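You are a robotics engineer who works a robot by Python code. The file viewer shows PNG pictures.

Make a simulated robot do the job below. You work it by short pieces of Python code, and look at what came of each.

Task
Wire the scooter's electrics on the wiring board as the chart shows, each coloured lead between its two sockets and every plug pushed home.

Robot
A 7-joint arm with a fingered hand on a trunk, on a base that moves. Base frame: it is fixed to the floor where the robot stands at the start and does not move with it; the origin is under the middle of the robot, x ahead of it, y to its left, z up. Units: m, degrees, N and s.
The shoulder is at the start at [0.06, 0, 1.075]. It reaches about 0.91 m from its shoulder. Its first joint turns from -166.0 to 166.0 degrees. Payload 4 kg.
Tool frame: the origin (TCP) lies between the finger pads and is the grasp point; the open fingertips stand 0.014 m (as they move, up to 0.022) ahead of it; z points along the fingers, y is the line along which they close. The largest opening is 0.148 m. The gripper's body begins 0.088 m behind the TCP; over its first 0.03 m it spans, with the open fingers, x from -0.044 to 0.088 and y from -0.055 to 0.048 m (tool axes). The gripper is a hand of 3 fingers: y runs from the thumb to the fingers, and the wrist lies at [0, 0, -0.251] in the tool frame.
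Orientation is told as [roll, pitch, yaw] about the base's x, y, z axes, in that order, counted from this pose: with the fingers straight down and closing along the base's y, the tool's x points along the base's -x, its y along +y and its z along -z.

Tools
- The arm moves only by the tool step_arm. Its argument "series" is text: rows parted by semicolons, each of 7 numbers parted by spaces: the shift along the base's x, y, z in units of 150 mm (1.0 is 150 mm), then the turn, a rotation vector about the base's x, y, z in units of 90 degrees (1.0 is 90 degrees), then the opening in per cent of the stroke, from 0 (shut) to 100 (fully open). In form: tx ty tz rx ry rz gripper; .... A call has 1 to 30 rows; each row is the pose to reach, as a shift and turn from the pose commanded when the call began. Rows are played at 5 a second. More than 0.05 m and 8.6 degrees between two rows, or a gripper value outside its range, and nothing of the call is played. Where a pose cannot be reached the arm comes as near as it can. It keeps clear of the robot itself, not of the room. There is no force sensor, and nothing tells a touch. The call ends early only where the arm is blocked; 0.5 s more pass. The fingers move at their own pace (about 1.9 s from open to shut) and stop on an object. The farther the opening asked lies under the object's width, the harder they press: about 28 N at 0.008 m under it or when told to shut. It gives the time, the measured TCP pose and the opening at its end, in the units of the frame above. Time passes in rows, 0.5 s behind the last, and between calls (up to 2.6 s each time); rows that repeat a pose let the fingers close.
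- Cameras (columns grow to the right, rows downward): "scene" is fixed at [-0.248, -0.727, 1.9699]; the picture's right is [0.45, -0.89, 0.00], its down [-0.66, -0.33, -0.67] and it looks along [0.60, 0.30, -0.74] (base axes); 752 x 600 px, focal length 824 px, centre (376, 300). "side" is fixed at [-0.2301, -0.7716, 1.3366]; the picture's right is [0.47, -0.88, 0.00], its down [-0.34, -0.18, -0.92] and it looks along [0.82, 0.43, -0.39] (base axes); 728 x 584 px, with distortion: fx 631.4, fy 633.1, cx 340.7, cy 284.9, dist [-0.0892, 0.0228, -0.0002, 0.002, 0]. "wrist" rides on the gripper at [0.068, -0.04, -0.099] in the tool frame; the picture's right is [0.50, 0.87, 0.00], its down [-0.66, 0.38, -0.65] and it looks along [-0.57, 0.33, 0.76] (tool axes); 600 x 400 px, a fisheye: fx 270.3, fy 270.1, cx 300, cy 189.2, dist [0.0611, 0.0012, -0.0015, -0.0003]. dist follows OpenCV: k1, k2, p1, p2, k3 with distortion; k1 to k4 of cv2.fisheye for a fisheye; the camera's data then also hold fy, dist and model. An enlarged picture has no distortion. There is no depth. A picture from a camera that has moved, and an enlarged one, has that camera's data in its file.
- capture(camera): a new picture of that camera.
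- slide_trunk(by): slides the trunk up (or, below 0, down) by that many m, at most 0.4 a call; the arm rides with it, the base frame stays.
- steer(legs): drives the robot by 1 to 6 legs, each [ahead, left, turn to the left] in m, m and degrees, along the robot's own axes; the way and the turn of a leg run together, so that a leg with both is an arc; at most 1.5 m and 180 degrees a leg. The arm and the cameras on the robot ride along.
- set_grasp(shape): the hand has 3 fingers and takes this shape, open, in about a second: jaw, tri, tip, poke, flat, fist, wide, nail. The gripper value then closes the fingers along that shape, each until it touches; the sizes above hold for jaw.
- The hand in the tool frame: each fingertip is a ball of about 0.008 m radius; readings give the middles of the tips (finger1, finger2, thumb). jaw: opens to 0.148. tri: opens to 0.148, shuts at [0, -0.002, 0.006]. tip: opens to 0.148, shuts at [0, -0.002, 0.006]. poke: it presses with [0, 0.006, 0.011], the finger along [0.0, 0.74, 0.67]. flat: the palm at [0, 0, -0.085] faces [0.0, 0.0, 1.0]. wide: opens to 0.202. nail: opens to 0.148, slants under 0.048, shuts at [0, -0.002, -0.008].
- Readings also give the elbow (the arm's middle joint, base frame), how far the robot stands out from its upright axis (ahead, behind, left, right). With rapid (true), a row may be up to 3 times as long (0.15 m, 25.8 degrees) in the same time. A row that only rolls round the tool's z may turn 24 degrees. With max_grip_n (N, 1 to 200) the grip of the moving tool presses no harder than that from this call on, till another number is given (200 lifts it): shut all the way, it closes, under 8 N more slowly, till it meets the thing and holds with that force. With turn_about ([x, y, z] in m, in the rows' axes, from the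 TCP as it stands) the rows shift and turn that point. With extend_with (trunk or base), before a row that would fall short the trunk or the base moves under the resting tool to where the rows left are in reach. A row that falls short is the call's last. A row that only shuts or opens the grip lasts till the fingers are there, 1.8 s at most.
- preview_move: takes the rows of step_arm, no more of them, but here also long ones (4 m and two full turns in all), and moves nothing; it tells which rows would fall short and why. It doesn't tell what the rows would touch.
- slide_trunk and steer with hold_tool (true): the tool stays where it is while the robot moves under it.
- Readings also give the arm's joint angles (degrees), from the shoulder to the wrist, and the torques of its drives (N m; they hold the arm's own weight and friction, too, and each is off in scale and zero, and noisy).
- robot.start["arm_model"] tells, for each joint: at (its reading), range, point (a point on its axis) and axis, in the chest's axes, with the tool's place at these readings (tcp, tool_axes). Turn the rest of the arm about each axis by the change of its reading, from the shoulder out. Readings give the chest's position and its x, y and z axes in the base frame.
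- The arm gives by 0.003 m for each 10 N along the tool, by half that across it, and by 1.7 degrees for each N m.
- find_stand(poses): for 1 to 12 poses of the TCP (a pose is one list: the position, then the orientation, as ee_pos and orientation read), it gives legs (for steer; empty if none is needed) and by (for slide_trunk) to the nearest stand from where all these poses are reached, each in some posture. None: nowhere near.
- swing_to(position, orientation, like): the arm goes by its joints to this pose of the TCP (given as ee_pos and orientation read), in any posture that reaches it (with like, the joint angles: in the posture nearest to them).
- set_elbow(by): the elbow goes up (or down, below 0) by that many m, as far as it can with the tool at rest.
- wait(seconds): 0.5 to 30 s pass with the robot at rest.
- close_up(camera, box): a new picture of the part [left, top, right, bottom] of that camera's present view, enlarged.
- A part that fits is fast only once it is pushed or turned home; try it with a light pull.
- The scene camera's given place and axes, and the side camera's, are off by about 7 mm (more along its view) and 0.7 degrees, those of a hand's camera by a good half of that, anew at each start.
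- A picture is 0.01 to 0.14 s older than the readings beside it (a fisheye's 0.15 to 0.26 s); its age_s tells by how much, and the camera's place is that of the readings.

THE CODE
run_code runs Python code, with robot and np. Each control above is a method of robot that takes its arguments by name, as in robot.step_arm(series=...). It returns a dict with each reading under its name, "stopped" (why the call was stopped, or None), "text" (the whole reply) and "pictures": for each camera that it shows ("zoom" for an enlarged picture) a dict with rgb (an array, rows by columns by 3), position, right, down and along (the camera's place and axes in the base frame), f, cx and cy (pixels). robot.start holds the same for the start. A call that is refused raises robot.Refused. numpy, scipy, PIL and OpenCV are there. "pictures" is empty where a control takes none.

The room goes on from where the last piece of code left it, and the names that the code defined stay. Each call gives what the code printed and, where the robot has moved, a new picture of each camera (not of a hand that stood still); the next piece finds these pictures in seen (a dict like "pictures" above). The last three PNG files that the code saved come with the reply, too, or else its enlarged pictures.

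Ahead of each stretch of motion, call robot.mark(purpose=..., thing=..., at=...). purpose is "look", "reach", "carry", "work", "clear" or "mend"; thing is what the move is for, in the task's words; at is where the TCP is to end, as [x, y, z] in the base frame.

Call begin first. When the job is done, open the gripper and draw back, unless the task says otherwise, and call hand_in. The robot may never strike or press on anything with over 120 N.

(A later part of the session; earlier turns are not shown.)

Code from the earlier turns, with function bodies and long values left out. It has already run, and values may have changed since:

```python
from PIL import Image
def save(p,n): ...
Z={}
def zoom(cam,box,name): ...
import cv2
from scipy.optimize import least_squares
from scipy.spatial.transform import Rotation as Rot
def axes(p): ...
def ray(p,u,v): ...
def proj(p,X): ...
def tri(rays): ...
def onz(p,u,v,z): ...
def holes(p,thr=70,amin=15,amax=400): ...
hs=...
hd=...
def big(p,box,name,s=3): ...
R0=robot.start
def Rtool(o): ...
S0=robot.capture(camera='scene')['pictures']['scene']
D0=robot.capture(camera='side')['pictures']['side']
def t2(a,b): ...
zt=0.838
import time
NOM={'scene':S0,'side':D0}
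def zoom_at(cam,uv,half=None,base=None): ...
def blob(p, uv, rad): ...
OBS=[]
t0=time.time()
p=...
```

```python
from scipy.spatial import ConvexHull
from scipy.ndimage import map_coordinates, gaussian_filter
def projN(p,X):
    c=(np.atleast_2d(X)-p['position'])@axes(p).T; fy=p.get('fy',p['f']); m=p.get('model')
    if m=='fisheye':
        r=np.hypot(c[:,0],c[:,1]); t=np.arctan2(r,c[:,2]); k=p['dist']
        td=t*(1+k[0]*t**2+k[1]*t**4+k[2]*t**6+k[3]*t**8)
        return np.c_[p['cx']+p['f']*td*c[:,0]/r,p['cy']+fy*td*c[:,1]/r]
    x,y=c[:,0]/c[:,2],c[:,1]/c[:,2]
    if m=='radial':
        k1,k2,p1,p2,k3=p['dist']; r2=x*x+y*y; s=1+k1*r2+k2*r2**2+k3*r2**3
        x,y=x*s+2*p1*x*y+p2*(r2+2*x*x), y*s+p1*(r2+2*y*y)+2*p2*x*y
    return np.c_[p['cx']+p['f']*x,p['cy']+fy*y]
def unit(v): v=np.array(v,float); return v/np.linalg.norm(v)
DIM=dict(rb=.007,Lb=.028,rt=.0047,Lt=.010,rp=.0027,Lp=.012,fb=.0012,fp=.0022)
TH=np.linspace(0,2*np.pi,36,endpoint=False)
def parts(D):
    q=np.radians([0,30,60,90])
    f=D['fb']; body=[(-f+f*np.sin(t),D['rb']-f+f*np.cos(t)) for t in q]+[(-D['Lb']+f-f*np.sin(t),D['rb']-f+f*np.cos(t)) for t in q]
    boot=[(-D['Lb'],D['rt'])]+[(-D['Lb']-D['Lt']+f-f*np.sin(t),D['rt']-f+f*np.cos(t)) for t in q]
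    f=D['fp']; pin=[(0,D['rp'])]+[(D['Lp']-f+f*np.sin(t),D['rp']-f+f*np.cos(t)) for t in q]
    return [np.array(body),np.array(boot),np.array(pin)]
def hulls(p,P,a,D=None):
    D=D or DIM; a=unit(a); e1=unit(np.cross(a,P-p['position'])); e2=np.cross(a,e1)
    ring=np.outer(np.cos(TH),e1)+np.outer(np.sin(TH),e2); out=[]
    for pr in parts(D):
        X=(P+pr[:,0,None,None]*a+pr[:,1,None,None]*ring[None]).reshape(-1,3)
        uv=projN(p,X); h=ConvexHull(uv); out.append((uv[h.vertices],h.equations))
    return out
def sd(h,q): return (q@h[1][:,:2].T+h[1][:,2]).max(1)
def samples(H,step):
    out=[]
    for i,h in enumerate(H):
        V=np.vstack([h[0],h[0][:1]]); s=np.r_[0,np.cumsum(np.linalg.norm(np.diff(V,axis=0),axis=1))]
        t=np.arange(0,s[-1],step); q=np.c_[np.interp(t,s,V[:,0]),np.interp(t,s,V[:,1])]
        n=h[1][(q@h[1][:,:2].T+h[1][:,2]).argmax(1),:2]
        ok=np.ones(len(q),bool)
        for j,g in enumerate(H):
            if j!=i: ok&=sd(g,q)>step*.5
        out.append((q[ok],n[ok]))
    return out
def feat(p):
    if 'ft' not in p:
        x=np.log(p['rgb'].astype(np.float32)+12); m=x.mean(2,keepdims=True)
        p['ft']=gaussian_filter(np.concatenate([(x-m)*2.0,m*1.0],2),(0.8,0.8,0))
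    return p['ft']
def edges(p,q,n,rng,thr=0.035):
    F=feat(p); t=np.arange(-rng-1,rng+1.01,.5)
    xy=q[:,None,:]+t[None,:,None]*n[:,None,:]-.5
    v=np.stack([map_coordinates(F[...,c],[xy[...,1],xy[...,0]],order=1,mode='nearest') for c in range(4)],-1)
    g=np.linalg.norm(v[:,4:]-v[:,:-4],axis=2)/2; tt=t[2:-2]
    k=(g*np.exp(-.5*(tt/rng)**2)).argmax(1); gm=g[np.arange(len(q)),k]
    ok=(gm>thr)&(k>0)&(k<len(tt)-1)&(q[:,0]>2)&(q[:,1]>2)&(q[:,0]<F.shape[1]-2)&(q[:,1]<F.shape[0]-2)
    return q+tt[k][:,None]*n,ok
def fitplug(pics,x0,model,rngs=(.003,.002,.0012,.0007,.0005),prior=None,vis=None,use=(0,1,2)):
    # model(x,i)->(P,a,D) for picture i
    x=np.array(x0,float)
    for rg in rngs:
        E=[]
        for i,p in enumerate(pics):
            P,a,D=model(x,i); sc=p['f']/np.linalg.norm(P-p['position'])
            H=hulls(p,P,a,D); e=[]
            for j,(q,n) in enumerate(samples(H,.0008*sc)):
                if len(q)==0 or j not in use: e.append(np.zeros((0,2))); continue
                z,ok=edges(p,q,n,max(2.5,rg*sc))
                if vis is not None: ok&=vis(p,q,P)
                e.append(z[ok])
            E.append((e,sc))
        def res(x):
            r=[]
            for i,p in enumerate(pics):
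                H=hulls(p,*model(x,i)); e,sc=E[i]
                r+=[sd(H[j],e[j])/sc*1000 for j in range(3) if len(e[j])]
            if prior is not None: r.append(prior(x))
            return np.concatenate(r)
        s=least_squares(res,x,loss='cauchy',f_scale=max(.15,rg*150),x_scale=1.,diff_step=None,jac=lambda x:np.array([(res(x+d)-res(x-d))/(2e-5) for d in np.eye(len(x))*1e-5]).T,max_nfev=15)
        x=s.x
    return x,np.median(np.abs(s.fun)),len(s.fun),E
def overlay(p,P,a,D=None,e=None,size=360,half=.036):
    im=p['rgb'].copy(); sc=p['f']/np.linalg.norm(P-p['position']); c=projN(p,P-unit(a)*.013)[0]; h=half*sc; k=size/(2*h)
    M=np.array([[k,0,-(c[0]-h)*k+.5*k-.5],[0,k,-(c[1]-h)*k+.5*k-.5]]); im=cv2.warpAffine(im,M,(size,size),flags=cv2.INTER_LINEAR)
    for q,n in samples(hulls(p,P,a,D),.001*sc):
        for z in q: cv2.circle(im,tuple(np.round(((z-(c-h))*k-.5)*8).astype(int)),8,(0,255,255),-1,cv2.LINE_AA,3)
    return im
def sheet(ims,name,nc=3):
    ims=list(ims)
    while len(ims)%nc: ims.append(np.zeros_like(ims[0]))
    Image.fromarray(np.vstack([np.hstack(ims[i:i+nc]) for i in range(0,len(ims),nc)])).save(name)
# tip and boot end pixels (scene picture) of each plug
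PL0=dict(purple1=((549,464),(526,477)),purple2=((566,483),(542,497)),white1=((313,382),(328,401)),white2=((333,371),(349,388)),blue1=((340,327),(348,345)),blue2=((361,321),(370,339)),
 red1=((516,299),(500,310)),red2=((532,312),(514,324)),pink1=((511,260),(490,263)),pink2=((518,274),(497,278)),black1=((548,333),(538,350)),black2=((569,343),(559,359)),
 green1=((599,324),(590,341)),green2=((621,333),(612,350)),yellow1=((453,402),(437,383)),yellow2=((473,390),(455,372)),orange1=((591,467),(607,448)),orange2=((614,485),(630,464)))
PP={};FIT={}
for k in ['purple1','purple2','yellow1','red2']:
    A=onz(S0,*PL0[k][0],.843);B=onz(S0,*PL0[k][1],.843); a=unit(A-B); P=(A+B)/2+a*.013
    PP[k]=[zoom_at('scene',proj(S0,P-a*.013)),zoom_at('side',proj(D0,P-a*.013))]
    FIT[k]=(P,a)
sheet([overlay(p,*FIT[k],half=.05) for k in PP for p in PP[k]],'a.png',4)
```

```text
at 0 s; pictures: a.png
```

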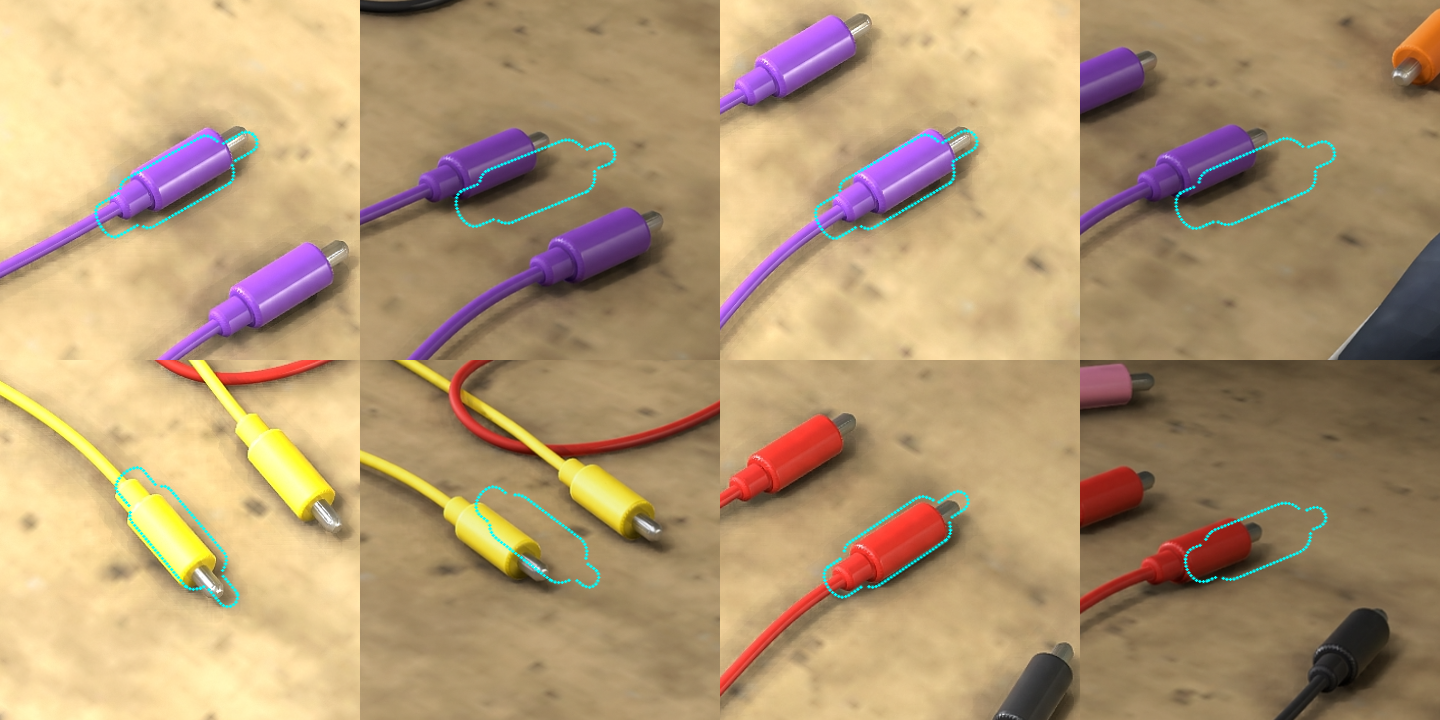

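```python
ks=['purple1','purple2','yellow1','red2']
DIM.update(Lb=.026,Lt=.008,Lp=.010,rt=.0045,rp=.0025)
def hd_(h): return np.array([np.cos(h),np.sin(h),0])
cen={'purple1':[(185,168),(127,158)],'purple2':[(192,163),(127,153)],'yellow1':[(170,175),(138,180)],'red2':[(178,178),(130,190)]}
def unover(p,P,a,q,size=360,half=.05):
    sc=p['f']/np.linalg.norm(P-p['position']); c=projN(p,P-unit(a)*.013)[0]; h=half*sc; k=size/(2*h); return np.array(q)/k+(c-h)
res1={}
for k in ks:
    P,a=FIT[k]; res1[k]=[]
    for p,c in zip(PP[k],cen[k]):
        C=onz(p,*unover(p,P,a,c),.843); P1=C+a*.013
        x,m,n,E=fitplug([p],[P1[0],P1[1],np.arctan2(a[1],a[0])],lambda x,i:(np.r_[x[:2],.843],hd_(x[2]),DIM))
        res1[k].append(x); print(k,x,m,n)
names=['rb','Lb','rt','Lt','rp','Lp','fb','fp']
x0=np.r_[[DIM[n] for n in names],np.concatenate([np.concatenate(res1[k]) for k in ks])]
pics=[p for k in ks for p in PP[k]]
def mdl(x,i): return np.r_[x[8+3*i:10+3*i],.843],hd_(x[10+3*i]),dict(zip(names,x[:8]))
x,m,n,E=fitplug(pics,x0,mdl,rngs=(.0012,.0007,.0005),prior=lambda x:(x[6:8]-[.0012,.002])*500)
print(dict(zip(names,np.round(x[:8]*1000,2))),m,n); print(x[8:].reshape(-1,3))
sheet([overlay(p,*mdl(x,i),half=.03) for i,p in enumerate(pics)],'a.png',4)
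```

```text
purple1 [ 0.4783 -0.6541 -0.5356] 0.11629679461081513 70
purple1 [ 0.4771 -0.6407 -0.5171] 0.1316326796980738 55
purple2 [ 0.4563 -0.6892 -0.5739] 0.13453495651065456 77
purple2 [ 0.4558 -0.6744 -0.5354] 0.019380866063527628 53
yellow1 [ 0.5288 -0.4689 -2.115 ] 0.10831425192453605 77
yellow1 [ 0.5248 -0.46   -2.1586] 0.10723338793630402 60
red2 [ 0.762  -0.5255 -0.4184] 0.33528064374328126 98
red2 [ 0.7478 -0.5152 -0.4025] 0.14980292522069538 88
{'rb': np.float64(6.08), 'Lb': np.float64(27.47), 'rt': np.float64(3.97), 'Lt': np.float64(8.69), 'rp': np.float64(2.53), 'Lp': np.float64(8.62), 'fb': np.float64(2.7), 'fp': np.float64(2.98)} 0.0873710425062017 864
[[ 0.4786 -0.6553 -0.5461]
 [ 0.4764 -0.6422 -0.5384]
 [ 0.4574 -0.6902 -0.5485]
 [ 0.4558 -0.6759 -0.5379]
 [ 0.5275 -0.4702 -2.089 ]
 [ 0.523  -0.4618 -2.1083]
 [ 0.7635 -0.5261 -0.4462]
 [ 0.7509 -0.5147 -0.4194]]
at 0 s; pictures: a.png
```

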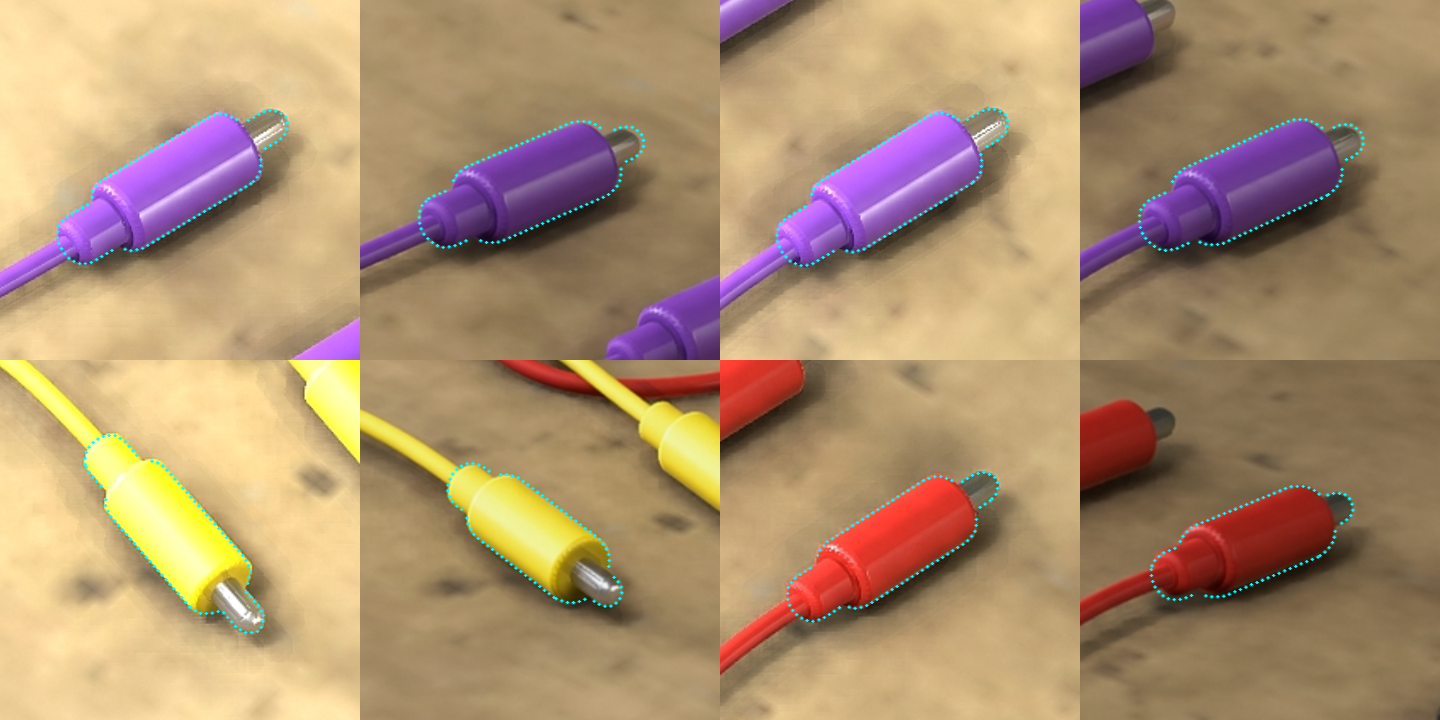

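```python
x0=x.copy(); x0[6:8]=[.0012,.0023]; x0[1]=.026; x0[5]=.0095
x,m,n,E=fitplug(pics,x0,mdl,rngs=(.0012,.0007,.0005),prior=lambda x:(x[6:8]-[.0012,.0023])*100000*0+(x[6:8]-[.0012,.0023])*1e3 if False else np.repeat((x[6:8]-[.0012,.0023])*1e3,200))
print(dict(zip(names,np.round(x[:8]*1000,2))),m,n)
DIM=dict(zip(names,x[:8]))
COL=dict(purple=(150,60,210),white=(235,235,230),blue=(40,90,220),red=(220,40,35),pink=(230,130,190),black=(35,35,38),green=(40,160,70),yellow=(240,215,40),orange=(245,125,30))
def score(p,P,a):
    F=feat(p); H=hulls(p,P,a); sc=p['f']/np.linalg.norm(P-p['position'])
    S=samples(H,.0012*sc); q=np.vstack([s[0] for s in S[:2]]); n=np.vstack([s[1] for s in S[:2]])
    return q,n,sc
def search(p,P,a,rng=.02,dhs=(-.2,-.1,0,.1,.2),step=.0006):
    # coarse 2-D search in the picture for the outline; returns (P,a) at the same height
    F=feat(p); best=None
    for dh in dhs:
        a1=Rot.from_rotvec([0,0,dh]).apply(a); P1=P-a*.013+a1*.013
        q,n,sc=score(p,P1,a1); s=max(1,int(step*sc)); g=np.arange(-int(rng*sc),int(rng*sc)+1,s)
        d=np.stack(np.meshgrid(g,g),-1).reshape(-1,1,2); e=.0008*sc
        def at(z):
            z=np.round(z-.5).astype(int); return F[np.clip(z[...,1],0,F.shape[0]-1),np.clip(z[...,0],0,F.shape[1]-1)]
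        df=at(q-n*e+d)-at(q+n*e+d); v=np.linalg.norm(np.clip(df,-.5,.5).mean(1),axis=1)+np.minimum(np.linalg.norm(df,axis=2),.4).mean(1)
        i=v.argmax()
        if best is None or v[i]>best[0]: best=(v[i],onz(p,*(projN(p,P1)[0]+d[i,0]),P[2]),a1)
    return best[1],best[2]
FP={}
for k in PL0:
    A=onz(S0,*PL0[k][0],.843);B=onz(S0,*PL0[k][1],.843); a=unit(A-B); P=(A+B)/2+a*.013
    if k not in PP: PP[k]=[zoom_at('scene',proj(S0,P-a*.013)),zoom_at('side',proj(D0,P-a*.013))]
    FP[k]=[]
    for i,p in enumerate(PP[k]):
        if i==0: P1,a1=search(p,P,a,.006)
        else: P1,a1=search(p,P1+np.array([-.005,.009,0]),a1,.011,dhs=(0,))
        x,m,n,E=fitplug([p],[P1[0],P1[1],np.arctan2(a1[1],a1[0])],lambda x,i:(np.r_[x[:2],.843],hd_(x[2]),DIM),rngs=(.0015,.0008,.0005))
        P1,a1=np.r_[x[:2],.843],hd_(x[2]); FP[k].append((P1,a1)); print(k,x[:2],round(np.degrees(x[2]),1),round(m,2),n)
sheet([overlay(p,*FP[k][i],size=230,half=.03) for k in PL0 for i,p in enumerate(PP[k])],'a.png',6)
```

```text
{'rb': np.float64(6.02), 'Lb': np.float64(25.82), 'rt': np.float64(3.91), 'Lt': np.float64(8.76), 'rp': np.float64(2.53), 'Lp': np.float64(9.06), 'fb': np.float64(1.2), 'fp': np.float64(2.3)} 0.01667461445845097 1258
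purple1 [ 0.478 -0.655] -31.4 0.11 118
purple1 [ 0.4747 -0.6414] -31.2 0.11 103
purple2 [ 0.4568 -0.6899] -31.4 0.13 120
purple2 [ 0.4544 -0.6753] -31.1 0.02 105
white1 [ 0.4504 -0.2601] 61.9 0.14 111
white1 [ 0.4488 -0.2572] 62.2 0.0 86
white2 [ 0.4865 -0.2791] 62.1 0.13 107
white2 [ 0.4839 -0.2755] 62.3 0.0 87
blue1 [ 0.5762 -0.2406] 46.6 0.02 102
blue1 [ 0.5708 -0.2376] 46.9 0.13 74
blue2 [ 0.606  -0.2684] 46.8 0.01 102
blue2 [ 0.5998 -0.2645] 47.0 0.12 75
red1 [ 0.7805 -0.4893] -25.8 0.02 113
red1 [ 0.7673 -0.4786] -25.1 0.14 95
red2 [ 0.7628 -0.5258] -25.5 0.01 114
red2 [ 0.7499 -0.5143] -25.5 0.14 95
pink1 [ 0.8787 -0.4393] -49.0 0.14 123
pink1 [ 0.8627 -0.4296] -48.9 0.0 121
pink2 [ 0.8482 -0.466 ] -48.9 0.15 121
pink2 [ 0.8334 -0.4558] -48.7 0.0 118
black1 [ 0.7277 -0.5723] -5.4 0.01 105
black1 [ 0.7157 -0.5596] -3.8 0.15 75
black2 [ 0.7239 -0.613 ] -5.4 0.01 105
black2 [ 0.7122 -0.5989] -4.2 0.11 75
green1 [ 0.7898 -0.6494] -4.1 0.02 104
green1 [ 0.7752 -0.634 ] -3.4 0.15 78
green2 [ 0.787  -0.6901] -4.0 0.02 103
green2 [ 0.7729 -0.6733] -3.2 0.14 76
yellow1 [ 0.5278 -0.4694] -120.0 0.02 115
yellow1 [ 0.5228 -0.4614] -120.9 0.11 99
yellow2 [ 0.5635 -0.49  ] -120.8 0.05 115
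yellow2 [ 0.5577 -0.4808] -121.7 0.13 101
orange1 [ 0.5156 -0.7247] 164.8 0.14 118
orange1 [ 0.5099 -0.7083] 165.3 0.08 86
orange2 [ 0.5046 -0.7641] 164.7 0.12 120
orange2 [ 0.4996 -0.7466] 165.0 0.1 47
at 0 s; pictures: a.png
```

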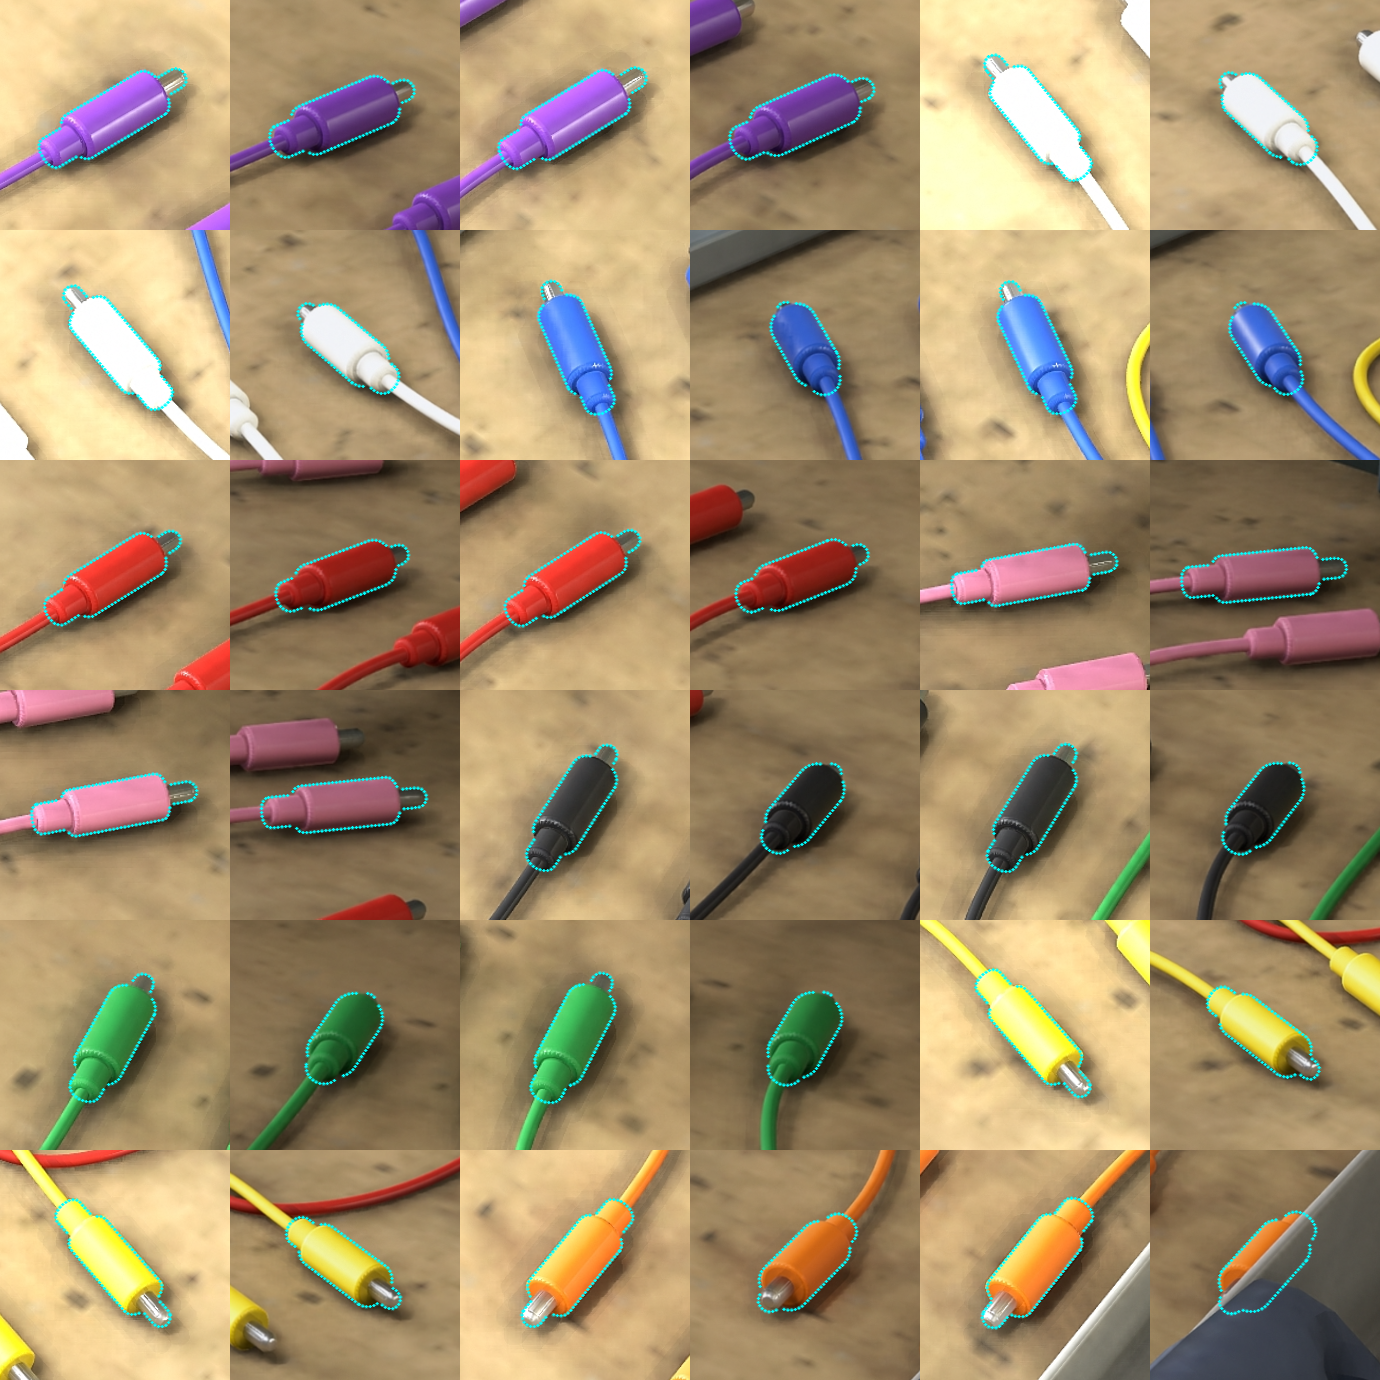

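```python
LAST=robot.start
DIM=dict(rb=.006,Lb=.026,rt=.004,Lt=.0087,rp=.0025,Lp=.009,fb=.0012,fp=.0023)
def strip(p): return {a:v for a,v in p.items() if a not in('rgb','ft')}
for k in FP:
    for i,p in enumerate(PP[k]):
        if k=='orange2' and i==1: continue
        P,a=FP[k][i]; OBS.append(dict(cam=p['cam'],p=strip(p),uv=projN(p,P-a*.013)[0],id=k,sig=0.7))
CAL=dict(scene=np.zeros(6),side=np.zeros(6),wrist=np.zeros(6))
def corr(p,c=None,ex=None):
    c=CAL[p['cam']] if c is None else c; q=dict(p); raw=p.get('raw') or {k:p[k] for k in('position','right','down','along')}
    dp,dr=c[:3],c[3:]
    if p['cam']=='wrist':
        dp,dr=p['Rt']@dp,p['Rt']@dr
        if ex is not None: dp=dp+ex[:3]; dr=dr+ex[3:]
    R=Rot.from_rotvec(dr).as_matrix(); q['raw']=raw
    q['position']=raw['position']+dp
    for k in('right','down','along'): q[k]=R@raw[k]
    return q
PTS={k:onz(Z['sb'],*hs[k],.87) for k in hs}; PTS.update({k:FP[k][0][0]-FP[k][0][1]*.013 for k in FP})
SOCK=list(hs); PAIRS=[('BPOS','BNEG'),('FIN','FOUT'),('SBAT','SIGN'),('SIGN','SHORN'),('CPULSE','CPOWER'),('CPOWER','CCOIL'),('CHARGE','SPULSE'),('AC','LAMP')]
EX={}
def BA(verbose=True,sp=.0004,sr=.1):
    global ZS,ZP
    ids=sorted({o['id'] for o in OBS}); st=sorted({o['stop'] for o in OBS if o['cam']=='wrist'})
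    x0=np.r_[CAL['scene'],CAL['side'],CAL['wrist'],np.concatenate([PTS[k] for k in ids]),np.zeros(6*len(st))]
    ix={k:18+3*i for i,k in enumerate(ids)}; sx={s:18+3*len(ids)+6*i for i,s in enumerate(st)}; cx=dict(scene=0,side=6,wrist=12)
    def one(x,o):
        q=corr(o['p'],x[cx[o['cam']]:cx[o['cam']]+6],x[sx[o['stop']]:sx[o['stop']]+6] if o['cam']=='wrist' else None)
        return (projN(q,x[ix[o['id']]:ix[o['id']]+3])[0]-o['uv'])/o['sig']
    def pri(x):
        r=[x[0:3]/.005,x[3:6]/np.radians(.5),x[6:9]/.005,x[9:12]/np.radians(.5),x[12:15]/.003,x[15:18]/np.radians(.3)]
        for s in st: r+=[x[sx[s]:sx[s]+3]/sp,x[sx[s]+3:sx[s]+6]/np.radians(sr)]
        z=np.array([x[ix[k]+2] for k in SOCK]); r.append((z-z.mean())/.00005)
        z=np.array([x[ix[k]+2] for k in FP]); r.append((z-z.mean())/.0002)
        r.append(np.array([np.linalg.norm(x[ix[a]:ix[a]+3]-x[ix[b]:ix[b]+3])-.04 for a,b in PAIRS])/.0001)
        return np.concatenate(r)
    x=x0
    for it in range(6):
        rows=[];rs=[]
        for o in OBS:
            r=one(x,o); J=np.zeros((2,len(x))); cols=list(range(cx[o['cam']],cx[o['cam']]+6))+list(range(ix[o['id']],ix[o['id']]+3))
            if o['cam']=='wrist': cols+=list(range(sx[o['stop']],sx[o['stop']]+6))
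            for c in cols:
                y=x.copy(); y[c]+=1e-6; J[:,c]=(one(y,o)-r)/1e-6
            w=1 if it<2 else 1/np.sqrt(1+(r@r)/6); rows.append(J*w); rs.append(r*w); o['res']=r*o['sig']
        r=pri(x); J=np.array([(pri(x+d)-r)/1e-6 for d in np.eye(len(x))*1e-6]).T
        J=np.vstack(rows+[J]); r=np.concatenate(rs+[r]); x=x-np.linalg.solve(J.T@J,J.T@r)
    C=np.sqrt(np.diag(np.linalg.inv(J.T@J)))
    for c in cx: CAL[c]=x[cx[c]:cx[c]+6]
    for k in ids: PTS[k]=x[ix[k]:ix[k]+3]
    for s in st: EX[s]=x[sx[s]:sx[s]+6]
    ZS=np.mean([PTS[k][2] for k in SOCK]); ZP=np.mean([PTS[k][2] for k in FP])
    if verbose:
        for c in cx: print(c,CAL[c][:3]*1000,np.degrees(CAL[c][3:]),'sd',C[cx[c]:cx[c]+3]*1000,'rms',np.sqrt(np.mean([o['res']@o['res'] for o in OBS if o['cam']==c] or [0])))
        print('ZS',ZS,'ZP',ZP,'sd AC',C[ix['AC']:ix['AC']+3]*1000)
        for s in st: print(s,EX[s][:3]*1000,np.degrees(EX[s][3:]))
BA()
def cap(cam):
    p=robot.capture(camera=cam)['pictures'][cam]; p['cam']=cam
    if cam=='wrist': p['Rt']=toolR_from(p)
    return corr(p)
W0=robot.start['pictures']['wrist']
CT=Rtool(LAST['orientation']).T@axes(W0).T   # camera axes in tool frame (columns)
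print(CT.T, Rtool(LAST['orientation']).T@(W0['position']-LAST['ee_pos']))
def toolR_from(p): return axes(p).T@np.linalg.inv(CT)
S0['cam']='scene';D0['cam']='side'
def zoomX(cam,X,half=None,W=None):
    base={'scene':S0,'side':D0}.get(cam) or W
    p=zoom_at(cam,projN(corr(base),X)[0],half)
    if cam=='wrist': p['Rt']=W['Rt']
    return corr(p)
W=cap('wrist')
ims=[];WZ={}
for k in ['white1','white2','blue1','blue2','purple1','orange1']:
    p=zoomX('wrist',PTS[k],W=W); WZ[k]=p; ims.append(overlay(p,PTS[k]+FP[k][0][1]*.013,FP[k][0][1],half=.05))
print(strip(p))
sheet(ims,'a.png')
```

```text
scene [ 9.1387  5.1679 -7.8471] [-0.0222 -0.2906  0.2523] sd [4.0503 4.0845 4.1412] rms 0.2464034469464144
side [-9.1413 -5.1681  7.8442] [-0.3942 -0.1881 -0.1647] sd [4.05   4.0845 4.1419] rms 0.30892295039400347
wrist [0. 0. 0.] [0. 0. 0.] sd [3. 3. 3.] rms 0.0
ZS 0.8637054460940997 ZP 0.8313731688343339 sd AC [7.1223 6.3907 6.8264]
[[ 0.5006  0.8657 -0.001 ]
 [-0.6545  0.3777 -0.655 ]
 [-0.5666  0.3285  0.7556]] [ 0.068  -0.0398 -0.0998]
{'position': array([ 0.0506, -0.3311,  1.1687]), 'right': array([-0.5006,  0.8657, -0.0005]), 'down': array([0.6545, 0.3788, 0.6543]), 'along': array([ 0.5666,  0.3272, -0.7562]), 'f': 690.4, 'cx': 1202.6, 'cy': 379.3, 'age_s': 0.206, 'cam': 'wrist', 'Rt': array([[-1.    , -0.    ,  0.    ],
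       [-0.    ,  1.    , -0.0017],
       [ 0.    , -0.0017, -1.    ]]), 'raw': {'position': array([ 0.0506, -0.3311,  1.1687]), 'right': array([-0.5006,  0.8657, -0.0005]), 'down': array([0.6545, 0.3788, 0.6543]), 'along': array([ 0.5666,  0.3272, -0.7562])}}
at 0 s; pictures: a.png
```

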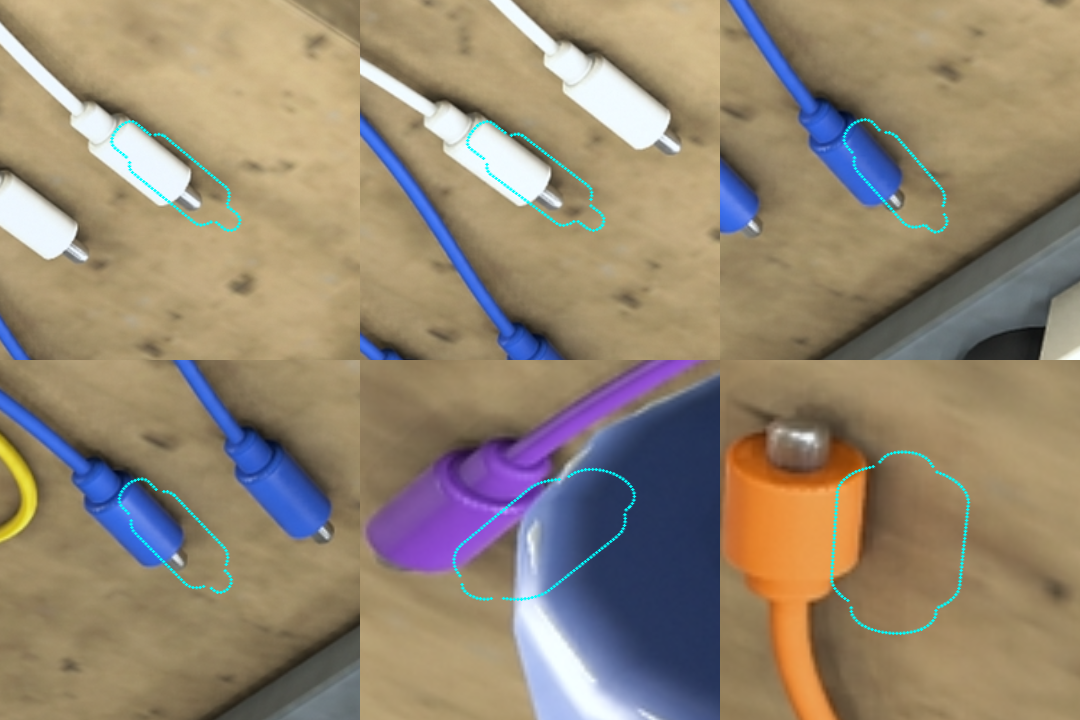

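```python
s_,c_=0.6547,np.sqrt(1-0.6547**2)
al=np.array([-.8660254*s_,.5*s_,c_]); rt_=np.array([.5,.8660254,0]); CT=np.array([rt_,np.cross(al,rt_),al]).T
print(CT.T)
def scl(p,P): return p['f']/max(.02,(P-p['position'])@p['along'])
import inspect
def score(p,P,a):
    H=hulls(p,P,a); sc=scl(p,P)
    S=samples(H,.0012*sc); q=np.vstack([s[0] for s in S[:2]]); n=np.vstack([s[1] for s in S[:2]])
    return q,n,sc
def overlay(p,P,a,D=None,size=360,half=.036,pts=()):
    im=p['rgb'].copy(); sc=scl(p,P); c=projN(p,P-unit(a)*.013)[0]; h=half*sc; k=size/(2*h)
    M=np.array([[k,0,-(c[0]-h)*k+.5*k-.5],[0,k,-(c[1]-h)*k+.5*k-.5]]); im=cv2.warpAffine(im,M,(size,size),flags=cv2.INTER_LINEAR)
    for q,n in samples(hulls(p,P,a,D),.0012*sc):
        for z in q: cv2.circle(im,tuple(np.round(((z-(c-h))*k-.5)*8).astype(int)),7,(0,255,255),-1,cv2.LINE_AA,3)
    for X in pts: cv2.drawMarker(im,tuple(np.round((projN(p,X)[0]-(c-h))*k-.5).astype(int)),(255,0,255),cv2.MARKER_CROSS,10,1)
    return im
def fitlying(p,P,a,rng=.012,dhs=(0,)):
    P1,a1=search(p,P,a,rng,dhs=dhs); z=P[2]
    x,m,n,E=fitplug([p],[P1[0],P1[1],np.arctan2(a1[1],a1[0])],lambda x,i:(np.r_[x[:2],z],hd_(x[2]),DIM),rngs=(.0015,.0008,.0005))
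    return np.r_[x[:2],z],hd_(x[2]),m,n
ims=[]
for k in ['white1','white2','blue1','blue2','orange1']:
    p=WZ[k]; p['Rt']=toolR_from(p['raw']); a=FP[k][0][1]
    P,a,m,n=fitlying(p,PTS[k]+a*.013,a,.02); print(k,P,np.degrees(np.arctan2(a[1],a[0])),m,n); ims.append(overlay(p,P,a))
    OBS.append(dict(cam='wrist',p=strip(p),uv=projN(p,P-a*.013)[0],id=k,sig=0.7,stop=0))
BA()
sheet(ims,'a.png')
AM=robot.start['arm_model']; Q0=np.array(AM['at']); AX=np.array([unit(a) for a in AM['axis']]); PT=np.array(AM['point']); RG=np.array(AM['range'])
def fk(q):
    R=np.eye(3);t=np.zeros(3);pts=[];axs=[]
    for i in range(7):
        pts.append(R@PT[i]+t); axs.append(R@AX[i])
        Ri=Rot.from_rotvec(AX[i]*np.radians(q[i]-Q0[i])).as_matrix(); t=t+R@(PT[i]-Ri@PT[i]); R=R@Ri
    return R@np.array(AM['tcp'])+t, R@np.array(AM['tool_axes']).T, np.array(pts),np.array(axs)
print(fk(np.zeros(7)))
```

```text
[[ 0.5     0.866   0.    ]
 [-0.6546  0.3779 -0.6547]
 [-0.567   0.3273  0.7559]]
white1 [ 0.4653 -0.261   0.8314] 62.382022500082 0.15852845268802532 121
white2 [ 0.5016 -0.28    0.8314] 62.55513466840742 0.15748320604690827 127
blue1 [ 0.5909 -0.2414  0.8314] 46.78300073024723 0.010151649140419274 111
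blue2 [ 0.6212 -0.2692  0.8314] 46.88099198638208 0.007992689639091796 115
orange1 [ 0.5358 -0.7289  0.8313] 164.90625858931034 0.01646134966914741 168
scene [ 8.5904  2.8479 -7.6203] [-0.1225 -0.2921  0.0607] sd [3.5953 3.2258 4.0215] rms 0.24191831046689052
side [-9.8919 -9.1861  7.1991] [-0.4402 -0.1851 -0.3538] sd [2.7318 2.8944 2.5778] rms 0.31042133458077964
wrist [-0.4697  2.2813 -0.153 ] [-0.3416 -0.0593 -0.0571] sd [2.5565 2.5134 2.6967] rms 0.11462385076363353
ZS 0.862067646673728 ZP 0.8297435440183631 sd AC [3.6575 3.5435 3.3796]
0 [0.0083 0.0406 0.0027] [ 0.038  -0.0066  0.0063]
(array([ 0.0601, -0.0001,  0.9108]), array([[ 0.    , -1.    , -0.    ],
       [ 1.    ,  0.    , -0.0001],
       [ 0.0001, -0.    ,  1.    ]]), array([[ 0.0601,  0.    , -0.1617],
       [ 0.0601,  0.    ,  0.0002],
       [ 0.0601, -0.    ,  0.1012],
       [ 0.0966, -0.0001,  0.3368],
       [ 0.06  , -0.0001,  0.4404],
       [ 0.0601, -0.0001,  0.6602],
       [ 0.0601, -0.0001,  0.7302]]), array([[-0.0001,  0.    , -1.    ],
       [-0.    ,  1.    , -0.    ],
       [ 0.    , -0.    ,  1.    ],
       [-0.    ,  1.    ,  0.0001],
       [ 0.    , -0.0002,  1.    ],
       [-0.    ,  1.    ,  0.0001],
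       [-0.    , -0.0001,  1.    ]]))
at 0 s; pictures: a.png
```

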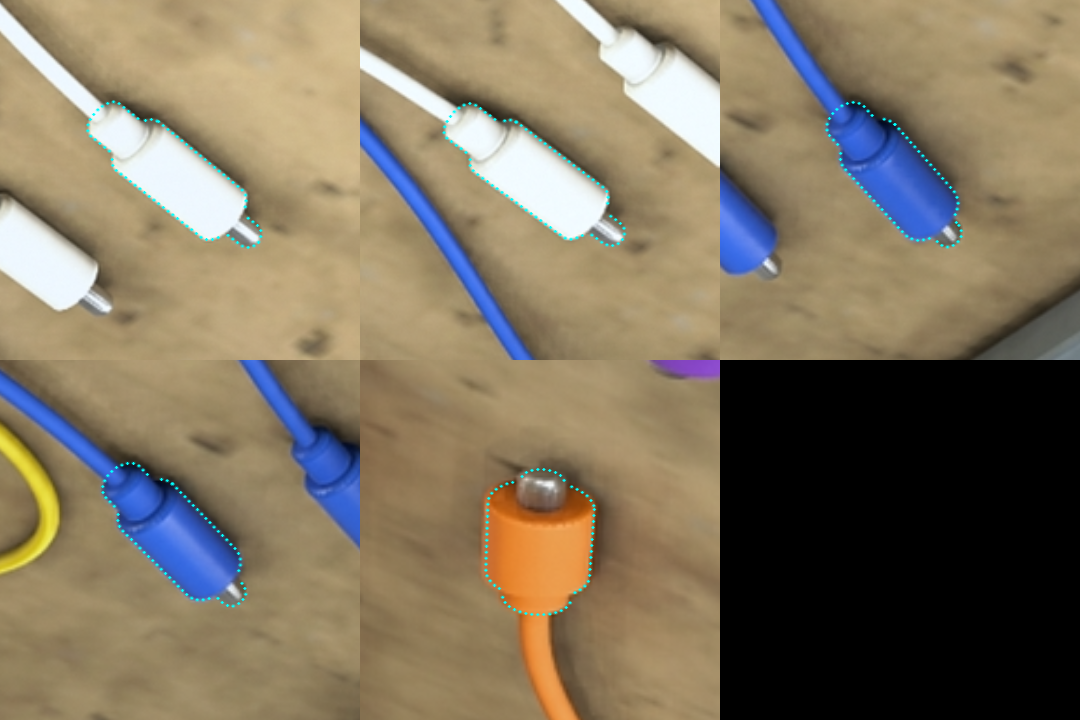

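```python
d=PTS['BPOS']-PTS['SHORN']; PSI=np.arctan2(d[1],d[0])-np.pi/2; print(np.degrees(PSI))
U=hd_(PSI); V=hd_(PSI+np.pi/2); UP=np.array([0,0,1.]); RB=np.array([U,V,UP])
def b_(X): return RB@np.array(X)
def w_(x): return RB.T@np.array(x,float)
for k in SOCK+list(FP): print(k,b_(PTS[k]), '' if k in SOCK else round(np.degrees(np.arctan2(FP[k][0][1][1],FP[k][0][1][0])-PSI),1))
for n,c in (('sb','scene'),('db','side')): Z[n]['cam']=c
SB,DB=corr(Z['sb']),corr(Z['db']); SC,DC=corr(S0),corr(D0)
def t3(a,b,p=None,q=None):
    X,e=tri([ray(p or SB,*a),ray(q or DB,*b)]); return b_(X),round(e[0],4)
print('board near corner top',t3((404,566),(273,513)))
print('headlamp block',t3((364,511),(231,447)),t3((423,466),(317,420)),t3((364,534),(233,479)))
print('battery lid near corner',t3((440,36),(405,81)), 'battery front-right bottom',t3((446,131),(413,192)))
print('key top',t3((672,170),(657,170)))
print('shelf corner',t3((406,164),(346,140),SC,DC))
print('bench corner',t3((110,266),(71,296),SC,DC))
print('chart',t3((319,38),(281,134),SC,DC),t3((419,267),(365,299),SC,DC))
ZT=ZP-.006
print('front edge',[b_(onz(SC,*q,ZT)) for q in [(300,428),(450,552),(505,598)]])
print('box rim',t3((553,585),(537,505),SC,DC),[b_(onz(SC,*q,ZT+.07)) for q in [(600,520),(725,370)]])
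# cable length of purple
Z['s3']['cam']='scene'; p=corr(Z['s3'])
pl=np.array([onz(p,*q,ZT+.002) for q in [(446,154),(400,180),(330,214),(260,251),(200,294),(155,345),(136,395),(145,437),(180,468),(225,477),(280,464),(330,432),(375,385),(415,333),(460,280),(515,239)]])
print('cable',np.linalg.norm(np.diff(pl,axis=0),axis=1).sum())
# top view mosaic of the bench from the scene camera
def topview(p,z,ur=(.38,1.05),vr=(-.7,.45),s=900):
    vs=np.arange(vr[1],vr[0],-1/s); us=np.arange(ur[1],ur[0],-1/s); vv,uu=np.meshgrid(vs,us)
    X=np.c_[uu.ravel(),vv.ravel(),np.full(uu.size,z)]@RB; q=(projN(p,X)-.5).astype(np.float32).reshape(*uu.shape,2)
    im=cv2.remap(p['rgb'],q[...,0],q[...,1],cv2.INTER_CUBIC)
    for u in np.arange(np.ceil(ur[0]*10)/10,ur[1],.1):
        y=int((ur[1]-u)*s); cv2.line(im,(0,y),(12,y),(255,0,0),1); cv2.putText(im,'%.1f'%u,(14,y+4),0,.4,(255,0,0))
    for v in np.arange(np.ceil(vr[0]*10)/10,vr[1],.1):
        x=int((vr[1]-v)*s); cv2.line(im,(x,0),(x,12),(255,0,0),1); cv2.putText(im,'%.1f'%v,(x-12,24),0,.4,(255,0,0))
    return im
Image.fromarray(topview(SC,ZT+.003)).save('a.png')
Image.fromarray(topview(SB,ZS,(.4,.85),(-.1,.45),1800)).save('b.png')
```

```text
-15.952335224248108
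BPOS [0.7397 0.3274 0.8621] 
BNEG [0.7397 0.2874 0.8621] 
EARTH [0.6223 0.3419 0.8621] 
FIN [0.7397 0.2054 0.8621] 
FOUT [0.7398 0.1654 0.8621] 
CPULSE [0.6222 0.2619 0.8621] 
CPOWER [0.6222 0.2219 0.8621] 
SBAT [0.7397 0.0922 0.8621] 
CHARGE [0.504  0.3313 0.8621] 
CCOIL [0.6222 0.1819 0.8621] 
SIGN [0.7397 0.0522 0.8621] 
SPULSE [0.5039 0.2913 0.8621] 
SHORN [0.7397 0.0122 0.8621] 
COILIN [0.6222 0.1068 0.8621] 
AC [0.5039 0.1963 0.8621] 
LAMP [0.5039 0.1563 0.8621] 
HORNIN [0.6222 0.0188 0.8621] 
HEADIN [0.5039 0.0414 0.8621] 
purple1 [ 0.6458 -0.4876  0.8297] -15.4
purple2 [ 0.635  -0.5273  0.8297] -15.4
white1 [ 0.5188 -0.1295  0.8297] 77.9
white2 [ 0.5592 -0.1378  0.8298] 78.1
blue1 [ 0.6322 -0.0741  0.8297] 62.5
blue2 [ 0.6691 -0.0927  0.8298] 62.8
red1 [ 0.8936 -0.2435  0.8297] -9.9
red2 [ 0.8865 -0.2839  0.8297] -9.5
pink1 [ 0.9772 -0.1625  0.8298] -33.1
pink2 [ 0.955  -0.1971  0.8298] -32.9
black1 [ 0.8655 -0.3437  0.8297] 10.6
black2 [ 0.8732 -0.3841  0.8297] 10.6
green1 [ 0.9476 -0.4013  0.8297] 11.8
green2 [ 0.9564 -0.4415  0.8298] 11.9
yellow1 [ 0.6584 -0.2848  0.8297] -104.0
yellow2 [ 0.699  -0.2947  0.8298] -104.9
orange1 [ 0.7277 -0.5479  0.8297] 180.8
orange2 [ 0.7281 -0.5892  0.8297] 180.7
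board near corner top (array([ 0.4684, -0.0193,  0.8351]), 0.0013)
headlamp block (array([0.4709, 0.0171, 0.8562]), 0.0011) (array([0.5234, 0.0221, 0.85  ]), 0.0011) (array([0.4663, 0.0128, 0.8418]), 0.0)
battery lid near corner (array([0.7672, 0.2669, 0.9169]), 0.001) battery front-right bottom (array([0.7502, 0.2469, 0.8506]), 0.0016)
key top (array([0.7886, 0.0561, 0.9054]), 0.0001)
shelf corner (array([ 0.7539, -0.1012,  1.1617]), 0.0007)
bench corner (array([0.4522, 0.3872, 0.8238]), 0.0004)
chart (array([1.0154, 0.3616, 1.0872]), 0.0006) (array([ 0.8603, -0.0571,  0.8268]), 0.001)
front edge [array([ 0.4459, -0.1558,  0.8237]), array([ 0.4466, -0.4734,  0.8237]), array([ 0.4462, -0.5739,  0.8237])]
box rim (array([ 0.4706, -0.6255,  0.9052]), 0.0024) [array([ 0.5993, -0.6161,  0.8937]), array([ 0.9693, -0.62  ,  0.8937])]
cable 0.3603184700755314
at 0 s; pictures: a.png, b.png
```

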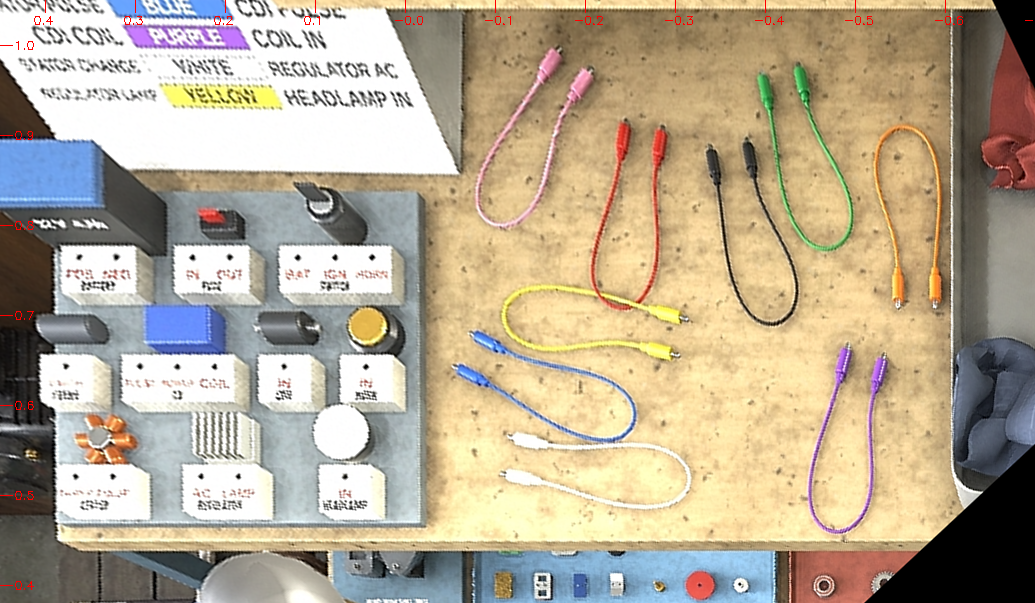

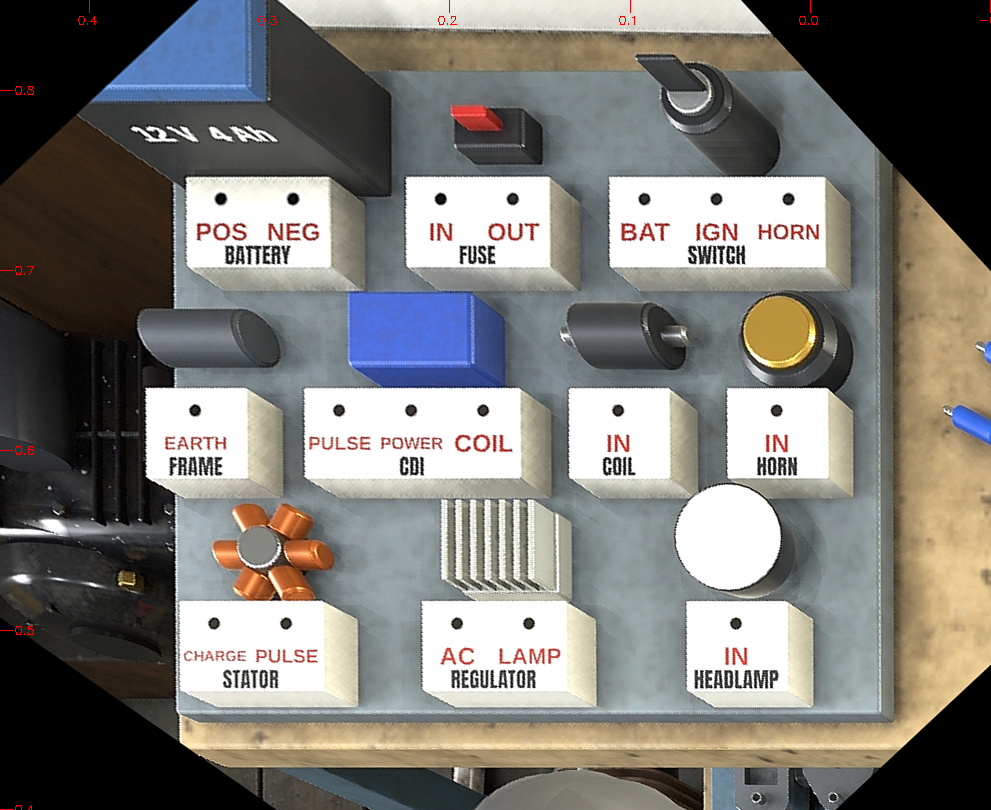

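```python
def Rh(h,th,odd='thumb'):
    # odd finger towards bench heading h; fingers lean towards h by th (negative: the wrist leans towards h)
    a=hd_(np.radians(h)+PSI); t=np.radians(th)
    z=-np.cos(t)*UP+np.sin(t)*a; y=-(np.sin(t)*UP+np.cos(t)*a); R=np.array([np.cross(y,z),y,z]).T
    return R@Rot.from_euler('z',{'thumb':0,'f1':-120,'f2':120}[odd],degrees=True).as_matrix()
def eul(R): return Rot.from_matrix(R@np.diag([-1.,1,-1])).as_euler('xyz',degrees=True)
def ik(P,R,q,chest,Rc,n=60,w=None):
    P=Rc.T@(P-chest); R=Rc.T@R; q=np.array(q,float)
    for i in range(n):
        p,r,pts,ax=fk(q); e=np.r_[P-p,Rot.from_matrix(R@r.T).as_rotvec()*.3]
        J=np.vstack([np.cross(ax,p-pts).T,ax.T*.3])
        Ji=J.T@np.linalg.inv(J@J.T+1e-4*np.eye(6)); dq=Ji@e
        g=-(np.maximum(0,q-(RG[:,1]-20))-np.maximum(0,(RG[:,0]+20)-q))*.002
        dq+=(np.eye(7)-Ji@J)@g; dq*=min(1,.2/max(1e-9,np.abs(dq).max()))
        q=np.clip(q+np.degrees(dq),RG[:,0],RG[:,1])
        if np.linalg.norm(e)<2e-4 and np.abs(g).max()<1e-3: break
    return q,np.linalg.norm(e),Rc@fk(q)[2][3]+chest
def slerp(Ra,Rb,t): return Rot.from_rotvec(Rot.from_matrix(Rb@Ra.T).as_rotvec()*t).as_matrix()@Ra
Rc=Rot.from_euler('z',PSI).as_matrix(); ch=w_([.13,.05,1.074])
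q=Q0.copy(); Pa=ch+Rc@np.array(AM['tcp']); 
def follow(q,Pa,ha,ta,Pb,hb,tb,odd='thumb',n=12,ch_=None):
    for t in np.linspace(0,1,n):
        q,e,el=ik(Pa+(Pb-Pa)*t,Rh(ha+(hb-ha)*t,ta+(tb-ta)*t,odd),q,ch if ch_ is None else ch_,Rc,15)
    return q,e,el
for nm,Pb,hb,tb in [('white',PTS['white1'],78,45),('white-',PTS['white1'],78-360,45),('AC180',PTS['AC']+.03*UP,180,-25),('AC-180',PTS['AC']+.03*UP,-180,-25),('AC-90',PTS['AC']+.03*UP,-90,-25),('AC0',PTS['AC']+.03*UP,0,-25),('AC90',PTS['AC']+.03*UP,90,-25),('second',w_([.52,-.12,.83]),-90,45),('red',PTS['red1'],-10,45),('BPOS',PTS['BPOS']+.03*UP,-180,-25),('BPOS',PTS['BPOS']+.03*UP,180,-25)]:
    q,e,el=follow(Q0,Pa,-90,0,Pb,hb,tb,n=20); print(nm,np.round(q),round(e,4),b_(el))
print(robot.find_stand(poses=[list(PTS['white1'])+list(eul(Rh(78,45))),list(PTS['AC']+.03*UP)+list(eul(Rh(180,-25))),list(PTS['BPOS']+.03*UP)+list(eul(Rh(180,-25))),list(PTS['green1'])+list(eul(Rh(12,45)))])['text'])
```

```text
white [ -63.  -84.  -86.  119.  -68.   73. -172.] 0.4577 [ 0.0715 -0.2649  1.112 ]
white- [ 26.  53. -32. 104.  57.  81.  10.] 0.0 [ 0.4408 -0.0923  1.2517]
AC180 [-142.  -64.  -88.  147.  -99.   79. -172.] 0.391 [ 0.4505 -0.1084  1.2215]
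AC-180 [ 92. -16. 124. 147. -14.   3.  49.] 0.0 [0.2242 0.1613 1.3921]
AC-90 [ -32.   18.  -27.  135.   57.   41. -132.] 0.0 [0.3149 0.1079 1.3836]
AC0 [ -18.   32.    1.  108.    8.   64. -166.] 0.0 [0.3867 0.1153 1.342 ]
AC90 [-161.  -70.  -95.  117.  -72.  101. -172.] 0.0097 [ 0.5032 -0.0166  1.1847]
second [-21.  40. -22. 132. -69.  34. -21.] 0.0 [0.4213 0.1248 1.3099]
red [-129.  -76. -128.   66.  -82.   21. -149.] 0.0 [ 0.4205 -0.1907  1.1346]
BPOS [-50.  45. -27.  88.  11.  29.  25.] 0.0 [0.37   0.2403 1.2888]
BPOS [-164.  -66. -108.   95.  -96.   66. -172.] 0.5559 [ 0.4991 -0.0026  1.2024]
legs: None
by: None
at 0 s; pictures: scene, wrist, side
```

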